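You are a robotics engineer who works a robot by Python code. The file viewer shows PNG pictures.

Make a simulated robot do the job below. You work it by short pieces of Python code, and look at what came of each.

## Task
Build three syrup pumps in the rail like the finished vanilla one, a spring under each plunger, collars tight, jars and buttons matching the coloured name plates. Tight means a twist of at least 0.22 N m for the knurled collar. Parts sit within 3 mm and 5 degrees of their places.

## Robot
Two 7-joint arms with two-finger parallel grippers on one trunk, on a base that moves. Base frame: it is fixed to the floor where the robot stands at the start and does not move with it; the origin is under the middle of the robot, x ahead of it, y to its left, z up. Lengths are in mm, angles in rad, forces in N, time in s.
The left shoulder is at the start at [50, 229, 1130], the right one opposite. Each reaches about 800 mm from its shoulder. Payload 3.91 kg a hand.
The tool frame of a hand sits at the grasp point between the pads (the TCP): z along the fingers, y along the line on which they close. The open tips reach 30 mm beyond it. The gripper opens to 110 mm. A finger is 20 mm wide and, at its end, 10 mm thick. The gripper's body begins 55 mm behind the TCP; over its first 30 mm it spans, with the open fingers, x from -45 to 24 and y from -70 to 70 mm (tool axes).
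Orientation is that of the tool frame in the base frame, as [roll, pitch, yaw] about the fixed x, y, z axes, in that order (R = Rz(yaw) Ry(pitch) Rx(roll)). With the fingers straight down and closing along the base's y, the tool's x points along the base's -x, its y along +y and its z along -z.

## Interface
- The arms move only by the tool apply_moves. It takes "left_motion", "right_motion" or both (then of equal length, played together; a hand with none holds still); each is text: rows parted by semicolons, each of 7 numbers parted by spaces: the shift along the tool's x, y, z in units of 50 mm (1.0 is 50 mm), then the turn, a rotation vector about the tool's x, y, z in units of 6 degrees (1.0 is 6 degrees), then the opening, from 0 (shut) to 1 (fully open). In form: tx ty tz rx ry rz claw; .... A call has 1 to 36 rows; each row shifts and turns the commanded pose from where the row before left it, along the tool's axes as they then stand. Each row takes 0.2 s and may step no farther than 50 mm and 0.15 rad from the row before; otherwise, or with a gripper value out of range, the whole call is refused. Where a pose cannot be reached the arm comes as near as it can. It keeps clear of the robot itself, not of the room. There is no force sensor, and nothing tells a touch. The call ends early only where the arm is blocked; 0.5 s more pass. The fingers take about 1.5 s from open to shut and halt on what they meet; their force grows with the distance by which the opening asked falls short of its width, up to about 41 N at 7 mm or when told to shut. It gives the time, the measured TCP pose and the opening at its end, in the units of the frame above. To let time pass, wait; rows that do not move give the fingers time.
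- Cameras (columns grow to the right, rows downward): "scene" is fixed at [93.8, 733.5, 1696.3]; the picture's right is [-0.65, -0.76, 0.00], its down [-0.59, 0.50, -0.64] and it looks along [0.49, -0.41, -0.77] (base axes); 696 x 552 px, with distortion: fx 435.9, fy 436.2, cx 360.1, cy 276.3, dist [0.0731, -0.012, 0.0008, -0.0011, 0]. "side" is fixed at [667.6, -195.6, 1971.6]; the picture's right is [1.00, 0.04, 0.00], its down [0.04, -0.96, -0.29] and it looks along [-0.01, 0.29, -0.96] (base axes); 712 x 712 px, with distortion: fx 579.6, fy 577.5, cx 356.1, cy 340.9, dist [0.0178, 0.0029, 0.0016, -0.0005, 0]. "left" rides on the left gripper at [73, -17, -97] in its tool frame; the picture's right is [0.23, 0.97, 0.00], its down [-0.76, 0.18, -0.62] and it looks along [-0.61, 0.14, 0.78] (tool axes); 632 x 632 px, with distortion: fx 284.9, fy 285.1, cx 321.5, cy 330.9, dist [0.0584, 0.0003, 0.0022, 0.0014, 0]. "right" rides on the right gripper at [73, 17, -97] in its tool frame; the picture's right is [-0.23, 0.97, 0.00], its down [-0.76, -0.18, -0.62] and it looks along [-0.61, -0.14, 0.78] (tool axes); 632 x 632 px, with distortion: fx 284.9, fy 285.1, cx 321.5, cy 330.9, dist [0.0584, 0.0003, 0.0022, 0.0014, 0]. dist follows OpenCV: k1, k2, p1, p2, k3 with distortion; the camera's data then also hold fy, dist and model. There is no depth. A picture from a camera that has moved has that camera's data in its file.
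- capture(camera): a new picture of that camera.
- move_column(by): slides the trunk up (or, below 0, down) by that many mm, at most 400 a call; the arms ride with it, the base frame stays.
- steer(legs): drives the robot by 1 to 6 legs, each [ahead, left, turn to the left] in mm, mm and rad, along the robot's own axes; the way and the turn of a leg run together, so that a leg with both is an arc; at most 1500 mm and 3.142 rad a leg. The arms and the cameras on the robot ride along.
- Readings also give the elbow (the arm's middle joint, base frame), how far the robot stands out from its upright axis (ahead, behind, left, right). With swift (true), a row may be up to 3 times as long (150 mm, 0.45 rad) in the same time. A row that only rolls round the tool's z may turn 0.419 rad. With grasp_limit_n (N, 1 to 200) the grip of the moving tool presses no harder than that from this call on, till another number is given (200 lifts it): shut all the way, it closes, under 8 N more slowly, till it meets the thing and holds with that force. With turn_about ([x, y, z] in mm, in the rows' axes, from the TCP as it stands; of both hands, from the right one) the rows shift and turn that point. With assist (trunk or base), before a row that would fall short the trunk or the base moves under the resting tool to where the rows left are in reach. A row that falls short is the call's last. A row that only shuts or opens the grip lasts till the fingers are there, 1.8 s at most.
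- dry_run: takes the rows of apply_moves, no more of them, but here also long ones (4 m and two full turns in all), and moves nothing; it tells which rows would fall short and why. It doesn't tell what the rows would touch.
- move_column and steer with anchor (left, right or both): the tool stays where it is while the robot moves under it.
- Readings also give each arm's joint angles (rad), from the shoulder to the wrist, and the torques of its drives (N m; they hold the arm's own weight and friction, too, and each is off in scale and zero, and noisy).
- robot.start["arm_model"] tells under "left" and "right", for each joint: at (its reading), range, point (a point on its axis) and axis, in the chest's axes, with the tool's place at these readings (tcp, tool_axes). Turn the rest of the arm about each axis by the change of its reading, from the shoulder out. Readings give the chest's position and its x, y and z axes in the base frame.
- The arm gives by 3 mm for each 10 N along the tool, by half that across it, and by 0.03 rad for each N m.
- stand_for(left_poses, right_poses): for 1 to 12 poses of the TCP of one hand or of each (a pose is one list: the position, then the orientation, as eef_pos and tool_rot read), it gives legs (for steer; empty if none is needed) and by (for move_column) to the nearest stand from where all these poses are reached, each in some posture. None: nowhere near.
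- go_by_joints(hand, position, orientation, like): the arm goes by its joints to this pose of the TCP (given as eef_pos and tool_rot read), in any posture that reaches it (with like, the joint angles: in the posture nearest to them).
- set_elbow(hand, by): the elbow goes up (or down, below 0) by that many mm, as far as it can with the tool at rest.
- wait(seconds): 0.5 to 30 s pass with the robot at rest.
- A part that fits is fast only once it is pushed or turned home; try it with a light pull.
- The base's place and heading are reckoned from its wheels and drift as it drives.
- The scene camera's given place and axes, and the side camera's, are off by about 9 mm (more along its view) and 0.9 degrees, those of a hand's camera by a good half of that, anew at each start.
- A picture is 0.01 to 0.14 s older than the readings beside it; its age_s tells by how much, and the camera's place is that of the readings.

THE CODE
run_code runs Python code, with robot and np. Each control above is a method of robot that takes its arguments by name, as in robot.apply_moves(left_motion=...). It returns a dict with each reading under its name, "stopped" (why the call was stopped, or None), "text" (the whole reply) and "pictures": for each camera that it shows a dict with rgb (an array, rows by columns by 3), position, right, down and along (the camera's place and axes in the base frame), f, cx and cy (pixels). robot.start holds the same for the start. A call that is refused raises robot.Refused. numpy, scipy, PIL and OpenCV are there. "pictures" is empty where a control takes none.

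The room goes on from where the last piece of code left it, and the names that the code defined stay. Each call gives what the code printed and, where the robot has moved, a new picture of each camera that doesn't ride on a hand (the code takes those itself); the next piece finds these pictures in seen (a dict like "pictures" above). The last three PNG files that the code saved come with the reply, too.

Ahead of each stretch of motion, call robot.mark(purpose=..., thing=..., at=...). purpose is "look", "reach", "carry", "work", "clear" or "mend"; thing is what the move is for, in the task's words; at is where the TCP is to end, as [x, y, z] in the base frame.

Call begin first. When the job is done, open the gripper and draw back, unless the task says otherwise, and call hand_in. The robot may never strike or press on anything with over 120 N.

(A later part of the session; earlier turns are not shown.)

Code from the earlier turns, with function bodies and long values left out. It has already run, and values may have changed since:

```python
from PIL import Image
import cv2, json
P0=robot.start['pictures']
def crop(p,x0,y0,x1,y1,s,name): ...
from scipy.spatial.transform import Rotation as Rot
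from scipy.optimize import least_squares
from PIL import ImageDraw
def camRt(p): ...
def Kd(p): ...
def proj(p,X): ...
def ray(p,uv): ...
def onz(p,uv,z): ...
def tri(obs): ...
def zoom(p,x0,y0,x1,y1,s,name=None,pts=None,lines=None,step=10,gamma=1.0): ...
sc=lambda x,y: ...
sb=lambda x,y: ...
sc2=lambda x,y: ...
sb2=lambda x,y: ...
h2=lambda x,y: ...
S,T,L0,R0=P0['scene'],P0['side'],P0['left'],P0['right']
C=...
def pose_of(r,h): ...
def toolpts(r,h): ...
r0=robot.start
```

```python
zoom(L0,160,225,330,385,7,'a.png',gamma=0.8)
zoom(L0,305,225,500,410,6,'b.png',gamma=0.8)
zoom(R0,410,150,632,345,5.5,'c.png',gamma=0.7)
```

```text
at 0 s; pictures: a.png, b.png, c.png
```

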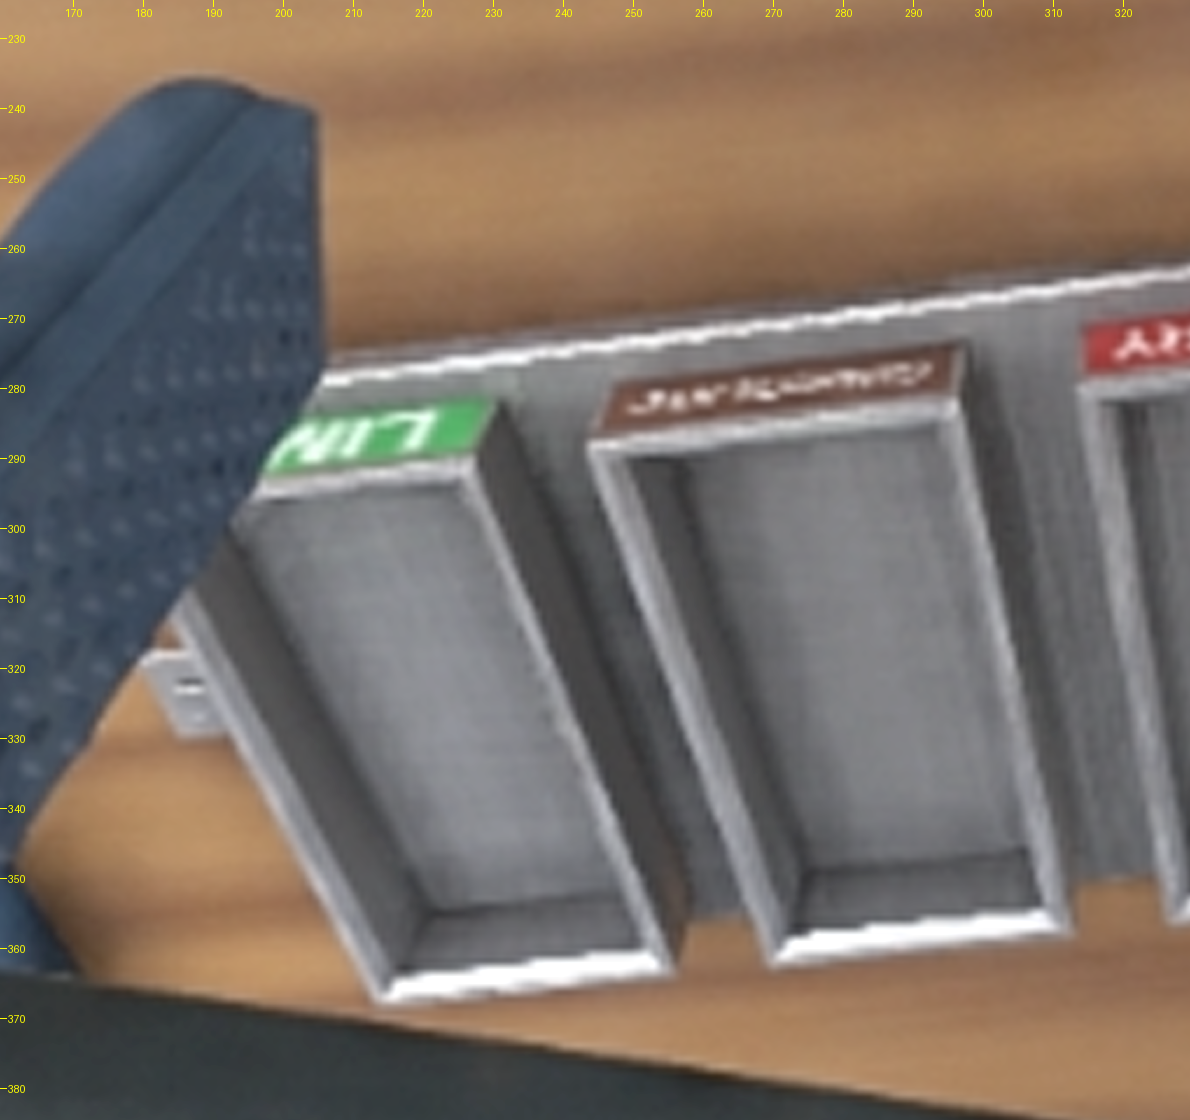

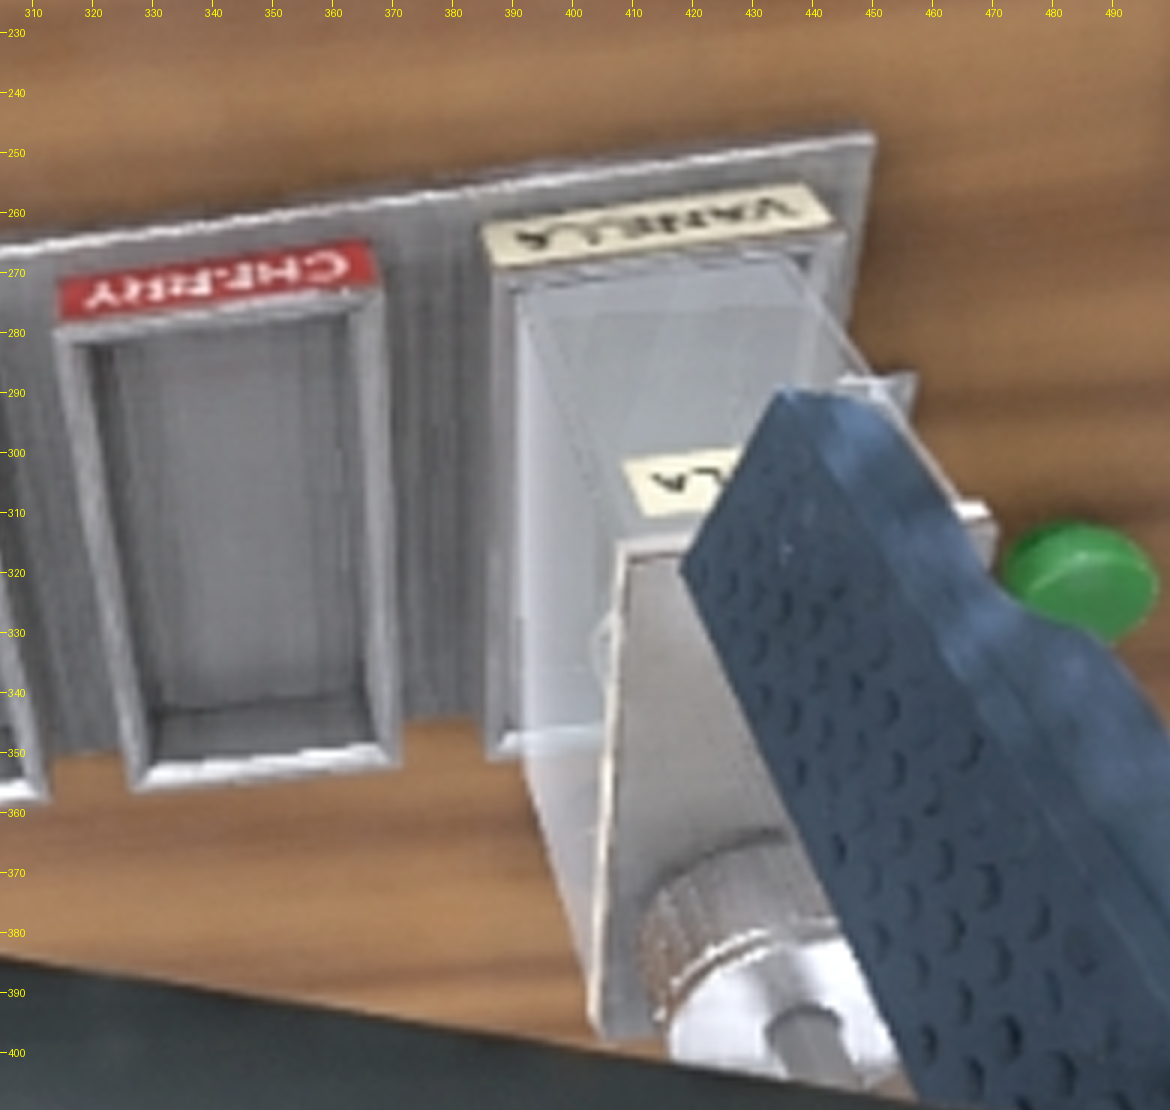

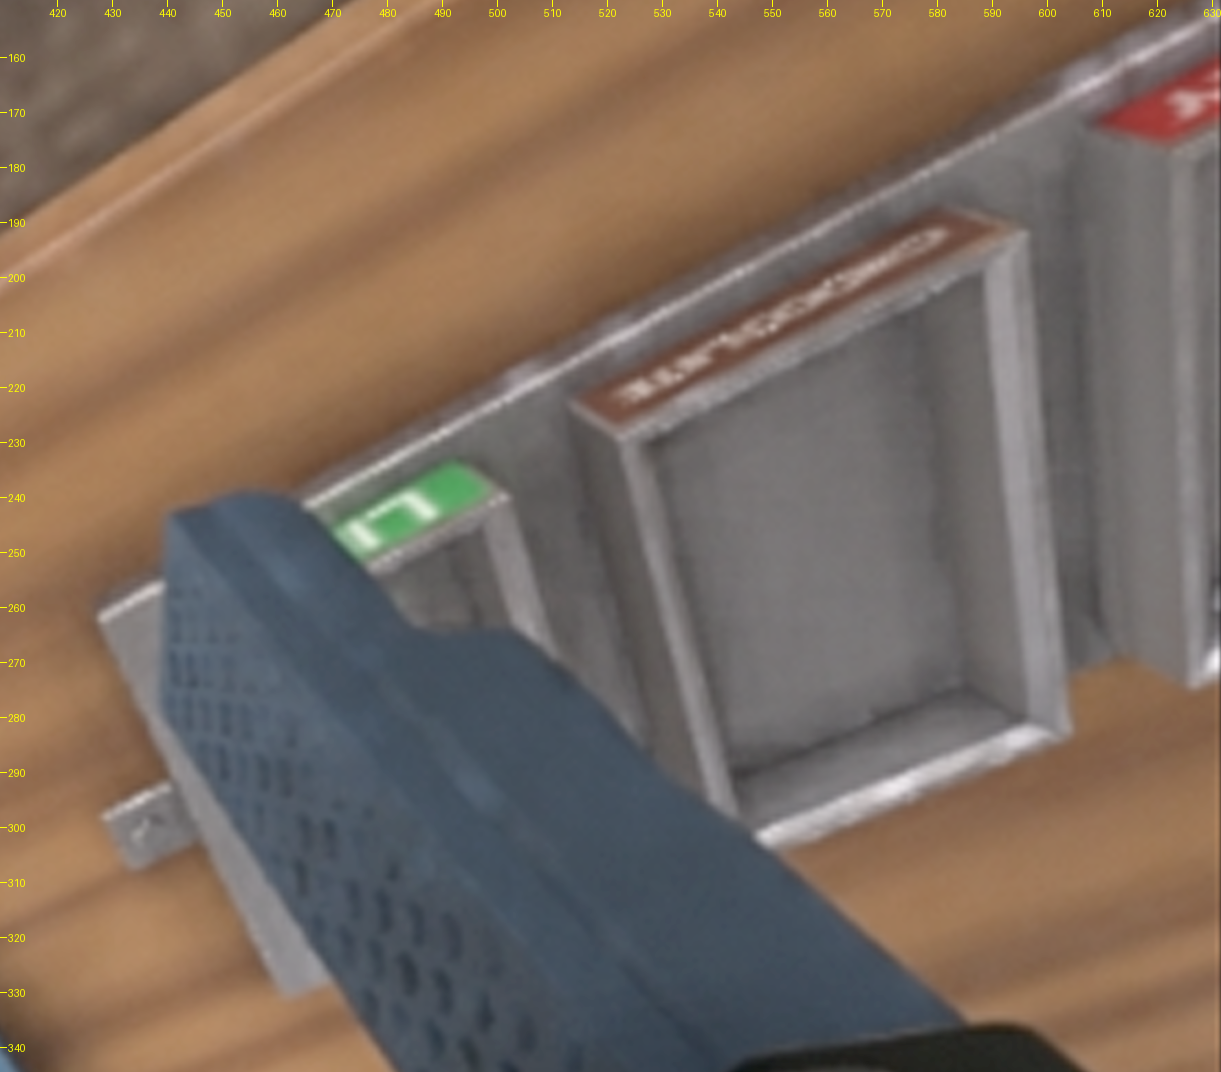

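```python
zoom(R0,190,250,430,390,5.5,'a.png',gamma=0.7)
zoom(T,265,385,485,525,6,'b.png',gamma=0.8)
zoom(S,370,135,490,235,10,'c.png',gamma=0.8)
```

```text
at 0 s; pictures: a.png, b.png, c.png
```

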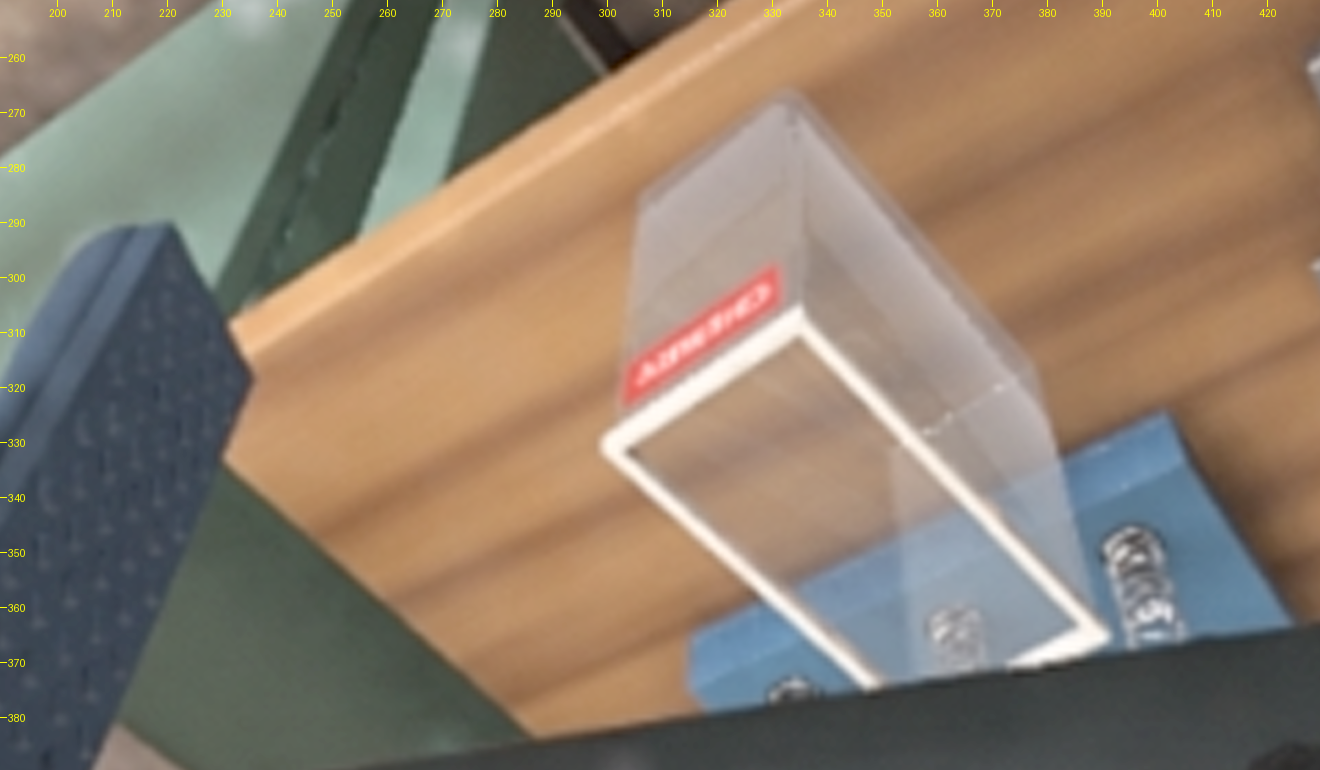

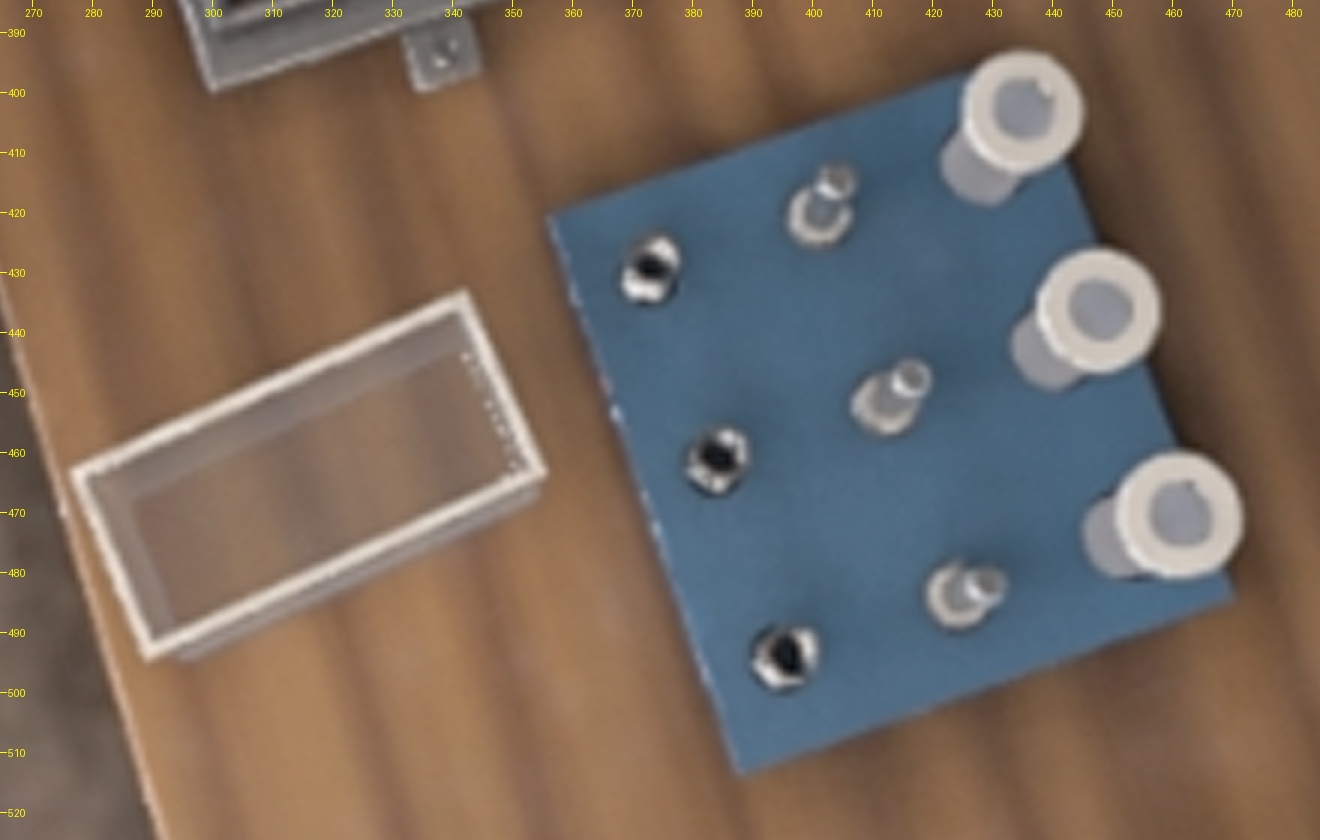

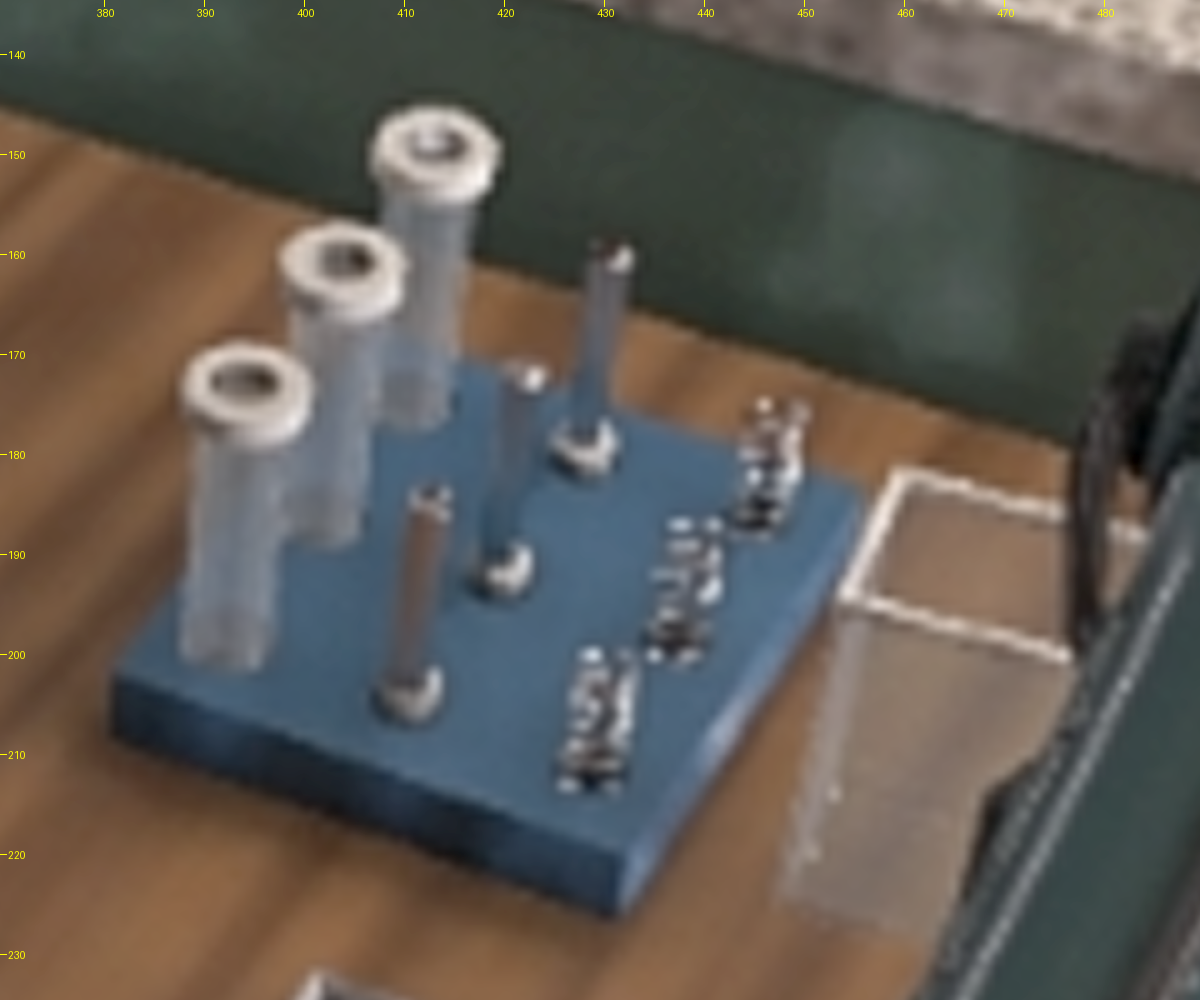

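```python
def Z(x0,y0,s): return lambda X,Y:(x0+(X+.5)/s-.5,y0+(Y+.5)/s-.5)
def Rz(a): c,s=np.cos(a),np.sin(a); return np.array([[c,-s,0],[s,c,0],[0,0,1.]])
PAR={};SIG={};PRI={}
def par(n,v,s=1e3):
    PAR[n]=np.atleast_1d(np.array(v,float)).copy();PRI[n]=PAR[n].copy();SIG[n]=np.ones_like(PAR[n])*np.array(s,float)
for c in('scene','side'): par('c_'+c,np.zeros(6),[8,8,8,.011,.011,.011])
for c in('left','right'): par('c_'+c,np.zeros(6),[3.5,3.5,3.5,.007,.007,.007])
IM={}
def addim(name,cam,p,r=None,stand=None,sig=(0.5,0.002)):
    d=dict(cam=cam,p=p,stand=stand)
    if cam in('left','right'):
        tp,tR=pose_of(r,cam); d['tp']=tp; d['tR']=tR; d['open']=r[cam+'_opening']
        par('n_'+name,np.zeros(6),[sig[0]]*3+[sig[1]]*3)
    IM[name]=d
NOM={}
for h,p in(('left',L0),('right',R0)):
    tp,tR=pose_of(r0,h);R,t=camRt(p); NOM[h]=(R@tR,tR.T@(t-tp)); print(h,NOM[h][1],np.round(NOM[h][0]*100,1).tolist())
def rv(v): return cv2.Rodrigues(np.array(v,float))[0]
def toolof(name,P=None):
    P=PAR if P is None else P; d=IM[name]; n=P['n_'+name]
    tp=d['tp']+n[:3]; tR=rv(n[3:])@d['tR']
    if d['stand']:
        s=P[d['stand']]; Q=rv(s[3:]); tp=Q@tp+s[:3]; tR=Q@tR
    return tp,tR
def camof(name,P=None):
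    P=PAR if P is None else P; d=IM[name]; c=P['c_'+d['cam']]; q=dict(d['p'])
    if 'tp' in d:
        tp,tR=toolof(name,P); Rc,tc=NOM[d['cam']]
        R=(Rc@rv(c[3:]).T)@tR.T; t=tp+tR@(tc+c[:3])
    else:
        R,t=camRt(d['p']); R=R@rv(c[3:]).T; t=t+c[:3]
        if d['stand']:
            s=P[d['stand']]; Q=rv(s[3:]); t=Q@t+s[:3]; R=R@Q.T
    q['right'],q['down'],q['along']=R; q['position']=t
    return q
OBS=[]
def ob(im,f,uv,s=0.5): OBS.append((im,f,np.array(uv,float),s))
def solve(free=None,verbose=True,thr=2.5):
    names=list(PAR) if free is None else free
    idx=np.cumsum([0]+[len(PAR[n]) for n in names])
    sc_=np.concatenate([np.minimum(SIG[n],1.0) for n in names])
    def unpack(x):
        P=dict(PAR)
        for i,n in enumerate(names): P[n]=x[idx[i]:idx[i+1]]
        return P
    def res(x,full=False):
        P=unpack(x); by={}
        for k,o in enumerate(OBS): by.setdefault(o[0],[]).append(k)
        out=np.zeros((len(OBS),2))
        for im,ks in by.items():
            cam=camof(im,P); X=np.array([OBS[k][1](P,im) for k in ks])
            out[ks]=proj(cam,X)-np.array([OBS[k][2] for k in ks])
        if full: return out
        w=np.array([o[3] for o in OBS])[:,None]
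        e=(out/w).ravel(); e=np.sign(e)*np.sqrt(2*4*(np.sqrt(1+e*e/4)-1))
        return np.concatenate([e]+[(P[n]-PRI[n])/SIG[n] for n in names])
    x0=np.concatenate([PAR[n] for n in names])
    s=least_squares(res,x0,x_scale=sc_,method='lm',max_nfev=4000)
    PAR.update(unpack(s.x.copy())); e=res(s.x,True)
    global COV
    sd=np.sqrt(np.diag(np.linalg.inv(s.jac.T@s.jac))); COV={n:sd[idx[i]:idx[i+1]] for i,n in enumerate(names)}
    if verbose:
        print('rms',np.sqrt((e**2).mean()).round(2),'n',len(OBS))
        for k,o in enumerate(OBS):
            if np.linalg.norm(e[k])>thr*o[3]: print('  out',k,o[0],o[2],e[k])
def show(*ns):
    for n in ns: print(n,np.round(PAR[n],4).tolist() if n[:2] in('c_','n_','s_') else np.round(PAR[n],2).tolist(),'+-',np.round(COV.get(n,0),2).tolist())
D2R=np.pi/180
par('zt',800); par('rail',[560,230,21]); par('pock',[82,68,32,830]); par('plate',[-78,70,178,808]); par('jar',[65,30,115]); par('fing',[10,0,30],[0.7,0.7,0.7])
par('vlid',[65,30,915]); par('rack',[760,-80,21]); par('rackd',[85,95,825])
CO={'FL':(-1,1),'FR':(-1,-1),'BL':(1,1),'BR':(1,-1)}
def fr(o,a,b,z):
    c,s=np.cos(o[2]*D2R),np.sin(o[2]*D2R); return np.array([o[0]+c*a-s*b,o[1]+s*a+c*b,z])
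def pock(i,c): return lambda P,im: fr(P['rail'],CO[c][0]*P['pock'][1],(1.5-i)*P['pock'][0]+CO[c][1]*P['pock'][2],P['pock'][3])
def plate(c): return lambda P,im: fr(P['rail'],P['plate'][0] if c[0]=='F' else P['plate'][1],CO[c][1]*P['plate'][2],P['plate'][3])
def vlid(c): return lambda P,im: fr(P['rail'],CO[c][0]*P['vlid'][0],1.5*P['pock'][0]+CO[c][1]*P['vlid'][1],P['vlid'][2])
def jar(n,c): return lambda P,im: fr(P[n],CO[c][0]*P['jar'][0],CO[c][1]*P['jar'][1],P['zt'][0]+P['jar'][2])
def rack(c,bot=False): return lambda P,im: fr(P['rack'],CO[c][0]*P['rackd'][0],CO[c][1]*P['rackd'][1],P['zt'][0] if bot else P['rackd'][2])
def pt(n): return lambda P,im: P[n]
def ptz(n,zn): return lambda P,im: np.array([P[n][0],P[n][1],P[zn][0]])
def fing(sx,sy):
    def f(P,im):
        tp,tR=toolof(im,P); g=P['fing']; return tp+tR@np.array([sx*g[0],sy*(IM[im]['open']/2+g[1]),g[2]])
    return f
addim('S0','scene',S);addim('T0','side',T);addim('L0','left',L0,r0);addim('R0','right',R0,r0)
par('jcher',[580,-110,27]);par('jlime',[473,594,-74]);par('jchoc',[576,726,-68])
z=Z(215,175,9)
for i,c,x,y in[(1,'FL',453,903),(1,'BL',1005,735),(1,'BR',1103,993),(0,'BR',975,640)]: ob('T0',pock(i,c),z(x,y))
ob('T0',plate('FL'),z(298,572))
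for c,x,y in[('BL',847,208),('BR',928,438),('FR',366,606),('FL',295,402)]: ob('T0',vlid(c),z(x,y),.7)
par('zcol',820);par('colA',[355,463]);ob('T0',ptz('colA','zcol'),z(120,221));ob('S0',ptz('colA','zcol'),sc(983,697));ob('L0',ptz('colA','zcol'),h2(1093,451))
par('colC',[669,733]);ob('T0',ptz('colC','zcol'),sb(772,289));ob('S0',ptz('colC','zcol'),sc(222,583),1)
par('colB',[400,690]);ob('S0',ptz('colB','zcol'),sc(502,908))
par('vbtn',[524,370,1015]);ob('T0',pt('vbtn'),z(684,166))
z=Z(255,290,9)
for i,c,x,y in[(2,'FL',200,230),(2,'BL',775,50),(2,'BR',882,322),(2,'FR',282,514),(3,'FL',322,605),(3,'BL',908,410),(3,'BR',1020,697),(3,'FR',412,897),(1,'FR',163,132)]: ob('T0',pock(i,c),z(x,y))
ob('T0',plate('FR'),z(405,993));ob('T0',plate('BR'),z(1065,766))
z=Z(320,225,8)
for i,c,x,y in[(3,'BR',655,57),(3,'FR',1035,200),(3,'BL',557,190),(2,'BR',530,232),(2,'BL',430,380),(2,'FL',832,553),(1,'BR',395,425),(1,'FR',805,607),(1,'FL',700,775),(0,'BL',120,825),(0,'FL',560,1020),(0,'FR',668,838)]: ob('S0',pock(i,c),z(x,y))
ob('S0',plate('BL'),z(82,895));ob('S0',plate('FL'),z(563,1128))
for c,x,y in[('BL',143,617),('FL',567,820),('BR',245,470)]: ob('S0',vlid(c),z(x,y),.7)
ob('S0',pt('vbtn'),z(312,387))
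z=Z(160,225,7)
for i,c,x,y in[(3,'FL',474,457),(3,'BL',677,973),(3,'BR',376,1005),(2,'FR',587,441),(2,'FL',962,400),(2,'BL',1074,935),(2,'BR',769,968)]: ob('L0',pock(i,c),z(x,y))
ob('L0',fing(1,-1),z(317,110));ob('L0',fing(-1,-1),z(325,375))
z=Z(305,225,6)
for i,c,x,y in[(1,'FR',53,327),(1,'FL',383,290),(1,'BL',403,767),(1,'BR',132,793),(0,'FR',492,273),(0,'FL',843,227),(0,'BR',487,759)]: ob('L0',pock(i,c),z(x,y))
ob('L0',plate('FL'),z(875,135));ob('L0',vlid('FR'),z(622,558),.7);ob('L0',vlid('BR'),z(602,1040),.7)
ob('L0',fing(1,1),z(778,391));ob('L0',fing(-1,1),z(680,570))
z=Z(410,150,5.5)
for i,c,x,y in[(2,'FR',617,432),(2,'FL',1028,233),(2,'BL',1072,733),(3,'FL',510,495),(1,'FR',1172,147),(1,'BR',1188,688)]: ob('R0',pock(i,c),z(x,y))
ob('R0',plate('FR'),z(98,618));ob('R0',plate('BR'),z(287,998));ob('R0',fing(1,1),z(168,513));ob('R0',fing(-1,1),z(160,718))
z=Z(190,250,5.5)
for c,x,y in[('FR',600,446),('FL',800,320),('BL',1110,637)]: ob('R0',jar('jcher',c),z(x,y),.7)
ob('R0',rack('FL'),z(1183,462),1);ob('R0',rack('FL',1),z(1166,412));ob('R0',rack('FR'),z(688,683),1);ob('R0',rack('FR',1),z(690,635))
ob('R0',fing(1,-1),z(172,222));ob('R0',fing(-1,-1),z(255,378))
z=Z(265,385,6)
for c,x,y in[('FL',68,470),('BL',467,289),('BR',548,475),('FR',146,662)]: ob('T0',jar('jcher',c),z(x,y))
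for c,x,y in[('FL',547,217),('FR',740,777),('BR',1235,597)]: ob('T0',rack(c),z(x,y))
par('zcyl',920);par('zpl',900)
for i,(a,b) in enumerate(zip([(1023,108),(1099,308),(1180,515)],[(836,180),(910,380),(985,587)])):
    par(f'cyl{i}',[804+23*i,4-59*i]);par(f'pl{i}',[750+23*i,-17-59*i]);ob('T0',ptz(f'cyl{i}','zcyl'),z(*a),.3);ob('T0',ptz(f'pl{i}','zpl'),z(*b))
z=Z(370,135,10)
for i,(a,b) in enumerate(zip([(246,380),(343,258),(436,143)],[(431,495),(527,372),(612,250)])):
    ob('S0',ptz(f'cyl{i}','zcyl'),z(*a),.4);ob('S0',ptz(f'pl{i}','zpl'),z(*b))
ob('S0',jar('jcher','BL'),z(838,596));ob('S0',jar('jcher','BR'),z(895,466))
for c,x,y,b in[('BL',112,680,0),('FL',620,858,0),('FR',865,490,0),('BL',110,738,1),('FL',617,917,1)]: ob('S0',rack(c,b),z(x,y))
for n,k in(('jlime','lime'),('jchoc','choc')):
    for j,c in zip((1,2,3,4),('BL','BR','FR','FL')):
        for p,uv in C[k+str(j)]: ob({id(S):'S0',id(T):'T0',id(L0):'L0'}[id(p)],jar(n,c),uv,.9)
par('zbtn',815);par('zneck',825)
for n,zn in(('red','zbtn'),('brown','zbtn'),('neck1','zneck'),('neck2','zneck'),('neck3','zneck')):
    par(n,tri(C[n])[0][:2]);ob('S0',ptz(n,zn),C[n][0][1],.7);ob('T0',ptz(n,zn),C[n][1][1],.7)
par('green',[500,460]);ob('S0',ptz('green','zbtn'),sc(779,527),.7);ob('L0',ptz('green','zbtn'),Z(305,225,6)(1083,597),.7)
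import time;t=time.time();solve();print(time.time()-t)
show(*[n for n in PAR])
```

```text
left [ 73.3 -16.  -98.3] [[22.5, 97.4, -0.2], [-76.2, 17.5, -62.4], [-60.7, 14.2, 78.2]]
right [ 71.9  18.7 -98.3] [[-22.9, 97.4, -0.2], [-76.0, -18.0, -62.4], [-60.8, -14.1, 78.1]]
rms 0.42 n 141
  out 0 T0 [264.9 274.9] [-1.5  0.1]
  out 8 T0 [247.3 219.2] [-0.8 -2.5]
4.532185316085815
c_scene [-4.173, -1.0234, -1.1965, 0.0098, 0.0075, 0.0024] +- [3.26, 3.66, 3.77, 0.0, 0.0, 0.0]
c_side [0.692, -6.8883, -1.9385, -0.0026, -0.0031, -0.0057] +- [4.23, 3.2, 4.06, 0.0, 0.0, 0.0]
c_left [-5.0165, -0.7263, 3.4367, -0.0032, -0.0006, -0.0025] +- [0.81, 0.59, 1.37, 0.0, 0.0, 0.0]
c_right [0.8246, -3.8348, -1.9833, 0.0112, -0.0008, -0.0011] +- [0.86, 0.53, 1.42, 0.0, 0.0, 0.0]
zt [777.51] +- [2.72]
rail [552.29, 226.72, 21.01] +- [1.61, 1.09, 0.13]
pock [96.15, 71.81, 36.62, 813.81] +- [0.42, 0.36, 0.2, 2.39]
plate [-80.01, 79.87, 195.0, 787.11] +- [0.63, 0.9, 0.88, 2.56]
jar [65.33, 29.98, 118.29] +- [0.39, 0.32, 1.41]
fing [9.59, 0.36, 29.92] +- [0.14, 0.55, 0.68]
vlid [65.9, 30.03, 911.49] +- [0.56, 0.55, 2.13]
rack [779.11, -83.93, 21.1] +- [2.62, 1.18, 0.26]
rackd [85.03, 94.98, 801.61] +- [0.6, 0.6, 2.72]
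n_L0 [-0.033, 0.0438, 0.2707, 0.0007, 0.0002, -0.0001] +- [0.48, 0.49, 0.48, 0.0, 0.0, 0.0]
n_R0 [0.0465, -0.0129, -0.2584, -0.0004, -0.0001, -0.0001] +- [0.48, 0.49, 0.48, 0.0, 0.0, 0.0]
jcher [595.84, -120.18, 26.48] +- [1.87, 1.01, 0.32]
jlime [476.48, 598.79, -73.91] +- [1.7, 2.63, 0.51]
jchoc [581.98, 734.66, -68.54] +- [2.23, 3.19, 0.58]
zcol [799.72] +- [2.58]
colA [356.59, 468.51] +- [1.35, 2.13]
colC [677.37, 743.79] +- [2.66, 3.53]
colB [429.78, 717.36] +- [2.11, 3.16]
vbtn [527.17, 370.4, 1001.81] +- [1.75, 1.79, 2.32]
zcyl [899.9] +- [2.42]
zpl [881.44] +- [2.54]
cyl0 [811.68, -1.11] +- [2.65, 1.24]
pl0 [755.4, -22.86] +- [2.53, 1.33]
cyl1 [834.74, -62.15] +- [2.77, 1.3]
pl1 [778.66, -84.24] +- [2.65, 1.41]
cyl2 [858.34, -123.2] +- [2.91, 1.42]
pl2 [802.16, -145.45] +- [2.78, 1.53]
zbtn [797.14] +- [2.71]
zneck [800.12] +- [2.83]
red [829.14, 573.46] +- [3.11, 2.95]
brown [622.08, 415.45] +- [2.3, 2.24]
neck1 [361.34, 580.31] +- [1.83, 2.68]
neck2 [730.44, 547.82] +- [2.77, 2.77]
neck3 [732.35, 645.04] +- [2.85, 3.13]
green [506.6, 489.48] +- [1.94, 2.44]
at 0 s; pictures: none, as the robot has not moved
```

```python
Sc,Tc=camof('S0'),camof('T0')
A21=21*D2R
def uv_(X): return Rz(-A21)@np.array(X,float)
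for k in('tableFL','tableBL','tableBR','shelfR','shelfL'):
    X,e=tri([(Sc,C[k][0][1]),(Tc,C[k][1][1])]);print(k,uv_(X),e)
print('table front',uv_(onz(Tc,(175,125),778)),uv_(onz(Tc,(311,590),778)),uv_(onz(Tc,(597,484),778)))
print('counter corner',uv_(tri([(Sc,(533,166)),(Tc,(314,622))])[0]))
print('knee L',tri([(Sc,(487,432)),(Tc,(186,354))]),'chest',tri([(Sc,(633,279)),(Tc,(47,370))]))
AM=robot.start['arm_model']
def fk(h,q,allpts=False):
    m=AM[h];R=np.eye(3);t=np.zeros(3);pts=[];ax=[]
    for i in range(7):
        a=np.array(m['axis'][i]);a=a/np.linalg.norm(a);p=np.array(m['point'][i])
        pts.append(R@p+t);ax.append(R@a)
        Q=rv(a*(q[i]-m['at'][i]));t=R@(p-Q@p)+t;R=R@Q
    tp=R@np.array(m['tcp'])+t;tR=R@np.array(m['tool_axes']).T
    return (tp,tR,np.array(pts),np.array(ax)) if allpts else (tp,tR)
def ik(h,p,R,q0,n=150):
    q=np.array(q0,float);lim=np.array(AM[h]['range'])
    for it in range(n):
        tp,tR,pts,ax=fk(h,q,True)
        e=np.r_[(p-tp)/300,Rot.from_matrix(R@tR.T).as_rotvec()]
        if np.linalg.norm(e)<1e-4:break
        J=np.vstack([np.cross(ax,tp-pts).T/300,ax.T])
        mar=np.minimum(q-lim[:,0],lim[:,1]-q);W=np.diag(np.clip(mar/0.4,0.02,1))
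        dq=W@J.T@np.linalg.solve(J@W@J.T+1e-3*np.eye(6),e)
        dq*=min(1,0.15/np.abs(dq).max());q=np.clip(q+dq,lim[:,0],lim[:,1])
    return q,np.linalg.norm(e[:3])*300+np.linalg.norm(e[3:])*100,pts
RD=np.diag([-1.,1,-1])
def Ry(a): c,s=np.cos(a),np.sin(a); return np.array([[c,0,s],[0,1,0],[-s,0,c]])
def Rx(a): c,s=np.cos(a),np.sin(a); return np.array([[1,0,0],[0,c,-s],[0,s,c]])
def Rloc(yaw=0,tilt=0): return Rz(yaw*D2R)@Ry(-tilt*D2R)@RD   # tilt>0: fingers lean away from the camera side
tests=[('left','limejar',(660,388,890),-95,0),('left','chocjar',(807,477,890),-90,0),('left','limeP',(597,-130,960),0,0),('left','chocP',(597,-34,900),0,0),
('left','lid1',(545,454,820),-90,0),('left','lid2',(836,250,820),0,20),('left','lid3',(873,335,820),-8,20),('left','colA',(501,310,812),0,0),('left','colB',(658,516,812),0,0),('left','colC',(899,452,812),20,25),('left','colC0',(899,452,812),20,0),
('left','red',(980,238,810),0,35),('left','red180',(980,238,810),179,-35),('left','brown',(730,165,810),0,0),('left','green',(648,275,810),0,0),('left','limeTop',(625,-130,1070),-30,0),('left','cherTop',(625,62,1070),0,0),
('right','cherjar',(513,-326,890),5,0),('right','cherP',(597,62,900),0,0),('right','cyl2',(757,-422,925),0,0),('right','cyl0up',(757,-292,1040),0,0),('right','spr0',(637,-292,860),0,0),('right','cherTop',(625,62,1070),0,0),('right','limeTop',(625,-130,1070),0,0)]
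for ub,vb,zc in[(240,50,1130),(270,50,1190)]:
    print('stand',ub,vb,zc)
    for h,n,p,yaw,tilt in tests:
        q,e,pts=ik(h,np.array(p,float)-[ub,vb,zc],Rloc(yaw,tilt),AM[h]['at'])
        print(f'{h:5s} {n:8s} err {e:5.1f}',np.round(q,2).tolist(),'elbow',pts[3]+[ub,vb,zc])
```

```text
tableFL [431.  562.7 770.8] [2.4, 2.4]
tableBL [1011.9  561.3  779.5] [5.8, 5.8]
tableBR [1022.6 -535.   773.2] [5.7, 5.7]
shelfR [ 888.  -420.8 1082.6] [2.0, 2.0]
shelfL [ 889.8  417.4 1087.3] [0.8, 0.8]
table front [434.  557.3 778. ] [ 428.4 -535.3  778. ] [1026.6 -533.3  778. ]
counter corner [ 423.7 -580.   849.9]
knee L (array([199.9, 186.9, 466.8]), [3.2, 3.2]) chest (array([ 158.8,    4.9, 1039.1]), [1.6, 1.6])
stand 240 50 1130
left  limejar  err   0.0 [1.45, 1.21, -1.59, 1.89, 1.49, -1.46, -0.97] elbow [ 417.2  562.  1114.3]
left  chocjar  err   0.0 [1.47, 0.85, -1.56, 0.99, 1.55, -1.48, -1.43] elbow [ 508.4  498.8 1107.8]
left  limeP    err   0.0 [1.67, -0.29, -1.6, 1.29, 1.67, -1.54, 1.58] elbow [ 579.7  170.1 1157. ]
left  chocP    err   0.0 [1.54, 0.02, -1.67, 1.66, 1.53, -1.47, 1.65] elbow [ 600.2  265.2 1119.5]
left  lid1     err   0.0 [1.31, 1.59, -1.75, 2.13, 1.33, -1.2, -0.99] elbow [ 301.6  589.4 1123.2]
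left  lid2     err   0.0 [1.35, 0.61, -1.65, 1.36, 1.16, -1.1, 0.87] elbow [ 549.4  439.6 1071.4]
left  lid3     err   0.0 [1.33, 0.67, -1.58, 1.11, 1.34, -1.01, 0.37] elbow [ 538.3  455.4 1068.6]
left  colA     err   0.0 [1.26, 1.3, -1.82, 2.43, 1.08, -1.29, 1.22] elbow [ 386.1  572.2 1093.8]
left  colB     err   0.0 [1.35, 1.32, -1.7, 1.59, 1.51, -1.22, 0.28] elbow [ 382.1  574.7 1106.1]
left  colC     err   0.0 [1.31, 0.68, -1.6, 0.85, 1.27, -0.94, 0.65] elbow [ 535.9  457.5 1065.1]
left  colC0    err  31.1 [1.36, 0.39, -1.61, 0.24, 1.64, -1.31, 0.2] elbow [ 584.3  355.7 1066.4]
left  red      err   0.0 [1.29, 0.14, -1.55, 0.41, 1.22, -0.73, 0.42] elbow [ 587.9  301.2 1044.7]
left  red180   err   0.0 [1.15, -0.21, 0.77, 0.42, -0.7, -0.84, 3.0] elbow [ 575.1  228.2 1017.5]
left  brown    err   0.0 [1.36, 0.49, -1.68, 1.5, 1.4, -1.35, 1.04] elbow [ 566.3  407.5 1069.2]
left  green    err   0.0 [1.34, 0.93, -1.71, 1.93, 1.32, -1.32, 1.04] elbow [ 485.8  515.  1080.3]
left  limeTop  err   0.0 [1.86, -0.33, -1.46, 1.08, 1.8, -1.71, 0.91] elbow [ 564.9  160.9 1213.5]
left  cherTop  err   0.0 [1.84, 0.31, -1.46, 1.76, 1.86, -1.71, 1.48] elbow [ 579.3  355.5 1213.3]
right cherjar  err   0.0 [1.23, 1.71, -1.46, 2.35, -1.7, 1.38, -2.58] elbow [ 267.4 -488.7 1140.5]
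right cherP    err   0.0 [1.4, 0.26, -1.53, 1.88, -1.73, 1.62, -1.53] elbow [ 590.6 -238.4 1078.8]
right cyl2     err   1.1 [1.54, 1.07, -1.58, 1.2, -1.57, 1.54, -3.0] elbow [ 457.  -440.9 1125.5]
right cyl0up   err   0.0 [1.64, 0.91, -1.35, 1.41, -1.57, 1.85, -2.64] elbow [ 494.  -412.6 1148.2]
right spr0     err   0.0 [1.23, 1.26, -1.43, 1.96, -1.74, 1.43, -2.44] elbow [ 397.5 -468.3 1094.5]
right cherTop  err   0.0 [1.74, 0.22, -1.34, 1.7, -1.37, 1.81, -1.62] elbow [ 591.9 -227.3 1185. ]
right limeTop  err   0.0 [1.71, 0.82, -1.29, 2.0, -1.32, 1.87, -1.91] elbow [ 512.7 -392.6 1166. ]
stand 270 50 1190
left  limejar  err   0.0 [1.35, 1.25, -1.68, 1.96, 1.38, -1.3, -0.92] elbow [ 433.1  567.1 1162.7]
left  chocjar  err   0.0 [1.37, 0.93, -1.61, 1.13, 1.55, -1.34, -1.37] elbow [ 516.9  515.8 1148.8]
left  limeP    err   0.0 [1.55, -0.3, -1.68, 1.38, 1.57, -1.47, 1.68] elbow [ 610.3  168.8 1180.9]
left  chocP    err   0.0 [1.42, 0.0, -1.76, 1.71, 1.4, -1.41, 1.74] elbow [ 626.3  260.8 1141.2]
left  lid1     err   0.0 [1.2, 1.57, -1.87, 2.1, 1.18, -1.0, -0.92] elbow [ 335.1  589.1 1177.7]
left  lid2     err   0.0 [1.26, 0.63, -1.71, 1.41, 1.05, -1.0, 0.98] elbow [ 569.   444.9 1106.2]
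left  lid3     err   0.0 [1.24, 0.7, -1.64, 1.18, 1.27, -0.89, 0.45] elbow [ 555.1  464.2 1106.6]
left  colA     err   0.0 [1.1, 1.26, -1.94, 2.38, 0.83, -1.17, 1.32] elbow [ 418.3  568.  1132.3]
left  colB     err   0.0 [1.24, 1.33, -1.78, 1.6, 1.46, -1.04, 0.31] elbow [ 406.5  575.4 1155.7]
left  colC     err   0.0 [1.22, 0.72, -1.64, 0.93, 1.21, -0.82, 0.76] elbow [ 550.8  467.9 1103. ]
left  colC0    err  19.7 [1.26, 0.38, -1.6, 0.21, 1.66, -1.23, 0.17] elbow [ 605.9  355.5 1095.6]
left  red      err   0.0 [1.2, 0.21, -1.62, 0.57, 1.11, -0.65, 0.62] elbow [ 605.8  325.1 1077.2]
left  red180   err   0.0 [0.94, -0.21, 0.51, 0.58, -0.45, -0.83, 3.0] elbow [ 576.3  224.5 1023.1]
left  brown    err   0.0 [1.26, 0.5, -1.74, 1.54, 1.29, -1.25, 1.11] elbow [ 587.   409.8 1100. ]
left  green    err   0.0 [1.22, 0.92, -1.79, 1.93, 1.17, -1.2, 1.11] elbow [ 508.7  514.6 1116.5]
left  limeTop  err   0.0 [1.75, -0.3, -1.52, 1.27, 1.73, -1.62, 1.05] elbow [ 606.1  169.5 1242. ]
left  cherTop  err   0.0 [1.74, 0.33, -1.52, 1.93, 1.76, -1.62, 1.6] elbow [ 614.7  362.  1242.8]
right cherjar  err   0.0 [1.08, 1.74, -1.6, 2.37, -1.9, 1.17, -2.53] elbow [ 292.3 -488.1 1204.3]
right cherP    err   0.0 [1.29, 0.26, -1.63, 1.93, -1.87, 1.55, -1.46] elbow [ 612.4 -238.  1103.3]
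right cyl2     err   0.0 [1.29, 1.15, -1.41, 1.33, -1.66, 1.45, -2.97] elbow [ 460.4 -453.7 1153. ]
right cyl0up   err   0.0 [1.5, 1.03, -1.34, 1.6, -1.6, 1.74, -2.57] elbow [ 496.6 -434.4 1181.5]
right spr0     err   0.0 [1.11, 1.29, -1.51, 2.0, -1.86, 1.27, -2.4] elbow [ 414.6 -471.3 1143.9]
right cherTop  err   0.0 [1.62, 0.24, -1.39, 1.87, -1.47, 1.74, -1.5] elbow [ 625.2 -234.1 1207.5]
right limeTop  err   0.0 [1.56, 0.89, -1.31, 2.18, -1.42, 1.78, -1.83] elbow [ 530.3 -407.6 1193.7]
at 0 s; pictures: none, as the robot has not moved
```

```python
def wpose(p,yaw,tilt):
    return list(Rz(A21)@np.array(p,float))+list(Rot.from_matrix(Rz(A21)@Rloc(yaw,tilt)).as_euler('xyz'))
LP=[wpose(p,y,t) for h,n,p,y,t in tests if h=='left' and n in('limejar','chocjar','limeP','lid1','lid3','colA','colB','colC','red','limeTop','cherTop')]
RP=[wpose(p,y,t) for h,n,p,y,t in tests if h=='right']
r=robot.stand_for(left_poses=LP,right_poses=RP);print(r if r is None else r['text'])
for ub,vb,zc in[(265,35,1180)]:
    for h,n,p,yaw,tilt in tests+[('right','cherjarUp',(513,-326,950),5,0),('left','colAUp',(501,310,1000),0,0)]:
        q,e,pts=ik(h,np.array(p,float)-[ub,vb,zc],Rloc(yaw,tilt),AM[h]['at'])
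        print(f'{h:5s} {n:8s} err {e:5.1f}',np.round(q,2).tolist(),'elbow',pts[3]+[ub,vb,zc])
```

```text
legs: None
by: None
left  limejar  err   0.0 [1.37, 1.28, -1.66, 1.93, 1.41, -1.32, -0.98] elbow [ 421.7  554.8 1156.3]
left  chocjar  err   0.0 [1.38, 0.93, -1.59, 1.07, 1.56, -1.36, -1.43] elbow [ 513.6  499.8 1141.8]
left  limeP    err   0.0 [1.57, -0.25, -1.67, 1.44, 1.58, -1.48, 1.68] elbow [ 610.8  169.  1177.7]
left  chocP    err   0.0 [1.44, 0.06, -1.74, 1.76, 1.41, -1.42, 1.72] elbow [ 622.7  261.7 1137.5]
left  lid1     err   0.0 [1.22, 1.6, -1.85, 2.08, 1.24, -1.02, -1.0] elbow [ 321.9  574.5 1171.6]
left  lid2     err   0.0 [1.27, 0.66, -1.69, 1.41, 1.08, -1.0, 0.93] elbow [ 560.2  437.9 1101.5]
left  lid3     err   0.0 [1.25, 0.72, -1.63, 1.16, 1.31, -0.9, 0.4] elbow [ 548.1  453.6 1101. ]
left  colA     err   0.0 [1.13, 1.32, -1.92, 2.39, 0.89, -1.16, 1.24] elbow [ 397.7  559.8 1133.5]
left  colB     err   0.0 [1.26, 1.34, -1.77, 1.56, 1.49, -1.07, 0.25] elbow [ 399.4  561.3 1148.5]
left  colC     err   0.0 [1.23, 0.72, -1.63, 0.89, 1.26, -0.83, 0.69] elbow [ 546.2  454.  1096.4]
left  colC0    err  25.2 [1.27, 0.33, -1.6, 0.07, 1.68, -1.25, 0.08] elbow [ 594.5  368.8 1093.9]
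left  red      err   0.0 [1.21, 0.24, -1.6, 0.57, 1.14, -0.66, 0.56] elbow [ 601.3  317.6 1072. ]
left  red180   err   0.0 [0.95, -0.16, 0.43, 0.57, -0.36, -0.86, 3.0] elbow [ 575.   222.2 1015.2]
left  brown    err   0.0 [1.27, 0.54, -1.73, 1.55, 1.31, -1.26, 1.08] elbow [ 578.3  406.  1096.3]
left  green    err   0.0 [1.24, 0.97, -1.77, 1.94, 1.2, -1.21, 1.06] elbow [ 495.6  507.9 1113.5]
left  limeTop  err   0.0 [1.76, -0.25, -1.51, 1.31, 1.74, -1.64, 1.05] elbow [ 605.2  169.1 1237.2]
left  cherTop  err   0.0 [1.76, 0.38, -1.5, 1.94, 1.78, -1.63, 1.57] elbow [ 604.6  361.  1236.7]
right cherjar  err   0.0 [1.1, 1.7, -1.57, 2.4, -1.89, 1.22, -2.47] elbow [ 296.7 -504.  1189.5]
right cherP    err   0.0 [1.31, 0.21, -1.62, 1.88, -1.84, 1.56, -1.46] elbow [ 611.9 -238.1 1100. ]
right cyl2     err   0.0 [1.31, 1.13, -1.4, 1.35, -1.66, 1.48, -2.93] elbow [ 461.  -465.9 1144.4]
right cyl0up   err   0.0 [1.52, 0.99, -1.34, 1.59, -1.6, 1.76, -2.54] elbow [ 502.2 -441.9 1175.1]
right spr0     err   0.0 [1.13, 1.26, -1.5, 2.01, -1.85, 1.31, -2.36] elbow [ 419.4 -482.6 1132. ]
right cherTop  err   0.0 [1.64, 0.19, -1.39, 1.8, -1.46, 1.75, -1.51] elbow [ 622.1 -233.6 1205.1]
right limeTop  err   0.0 [1.59, 0.83, -1.31, 2.15, -1.4, 1.8, -1.8] elbow [ 538.7 -409.3 1189.6]
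right cherjarUp err   0.0 [1.24, 1.77, -1.45, 2.46, -1.69, 1.39, -2.52] elbow [ 275.5 -501.7 1196.1]
left  colAUp   err  47.1 [1.56, 1.52, -1.5, 2.51, 1.62, -1.6, 1.11] elbow [ 352.   572.5 1180.8]
at 0 s; pictures: scene, side
```

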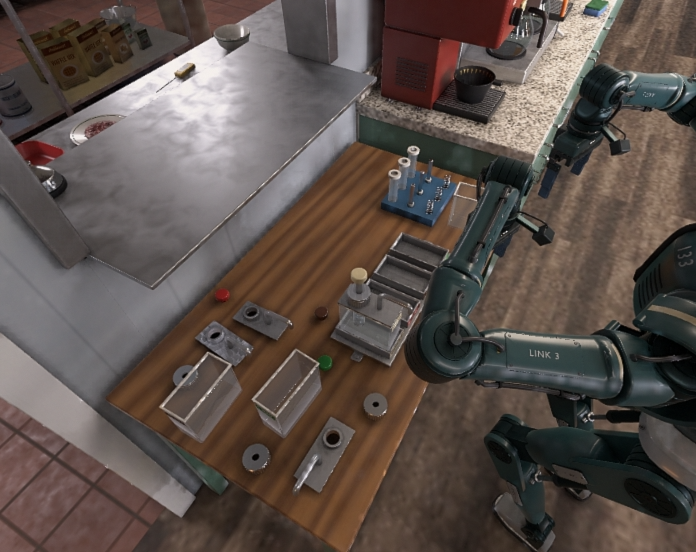

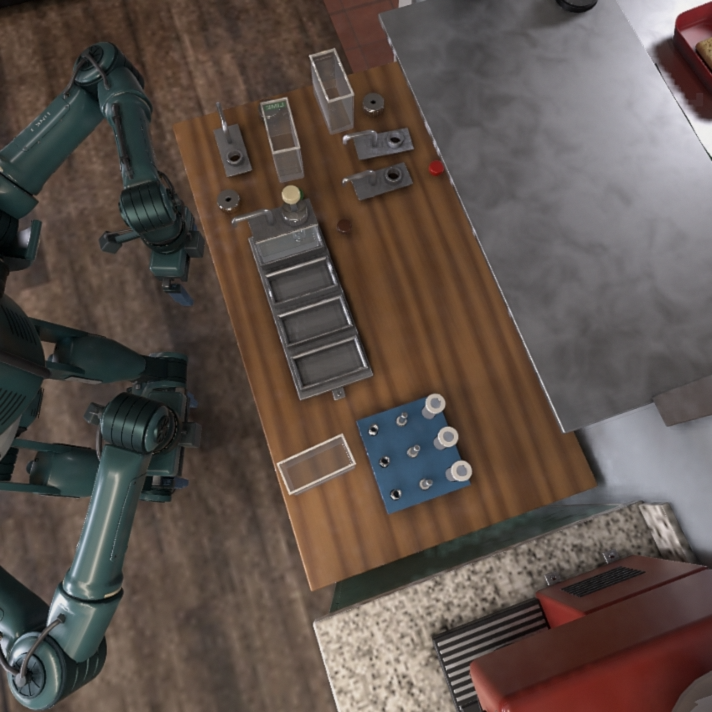

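```python
TP={(h,n):wpose(p,y,t) for h,n,p,y,t in tests}
def sf(ls,rs=()):
    kw={}
    if ls: kw['left_poses']=[TP['left',n] for n in ls]
    if rs: kw['right_poses']=[TP['right',n] for n in rs]
    r=robot.stand_for(**kw);print(ls,rs,'->',r['text'].replace('\n',' '))
sf(['red']);sf(['colC']);sf(['limeP']);sf(['colA','red']);sf(['limeP','red']);sf(['limeP','chocjar']);sf(['limejar','chocjar','limeP','lid1','lid3'],['cherjar','cherP']);sf([],['cherjar','cherP','cyl2'])
```

```text
['red'] () -> legs: [[150.0, 225.0, 0.0], [0.0, 0.0, -0.262]] by: -100.0
['colC'] () -> legs: [[150.0, 225.0, 0.0]] by: -100.0
['limeP'] () -> legs: [[75.0, -75.0, 0.0]] by: 0.0
['colA', 'red'] () -> legs: [[225.0, 0.0, 0.0], [0.0, 0.0, -0.262]] by: -100.0
['limeP', 'red'] () -> legs: [[225.0, 75.0, 0.0]] by: -100.0
['limeP', 'chocjar'] () -> legs: [[150.0, 150.0, 0.0], [0.0, 0.0, -0.262]] by: 0.0
['limejar', 'chocjar', 'limeP', 'lid1', 'lid3'] ['cherjar', 'cherP'] -> legs: [[225.0, 75.0, 0.0]] by: 0.0
[] ['cherjar', 'cherP', 'cyl2'] -> legs: [[225.0, 150.0, 0.0], [0.0, 0.0, 0.524]] by: 0.0
at 0 s; pictures: scene, side
```

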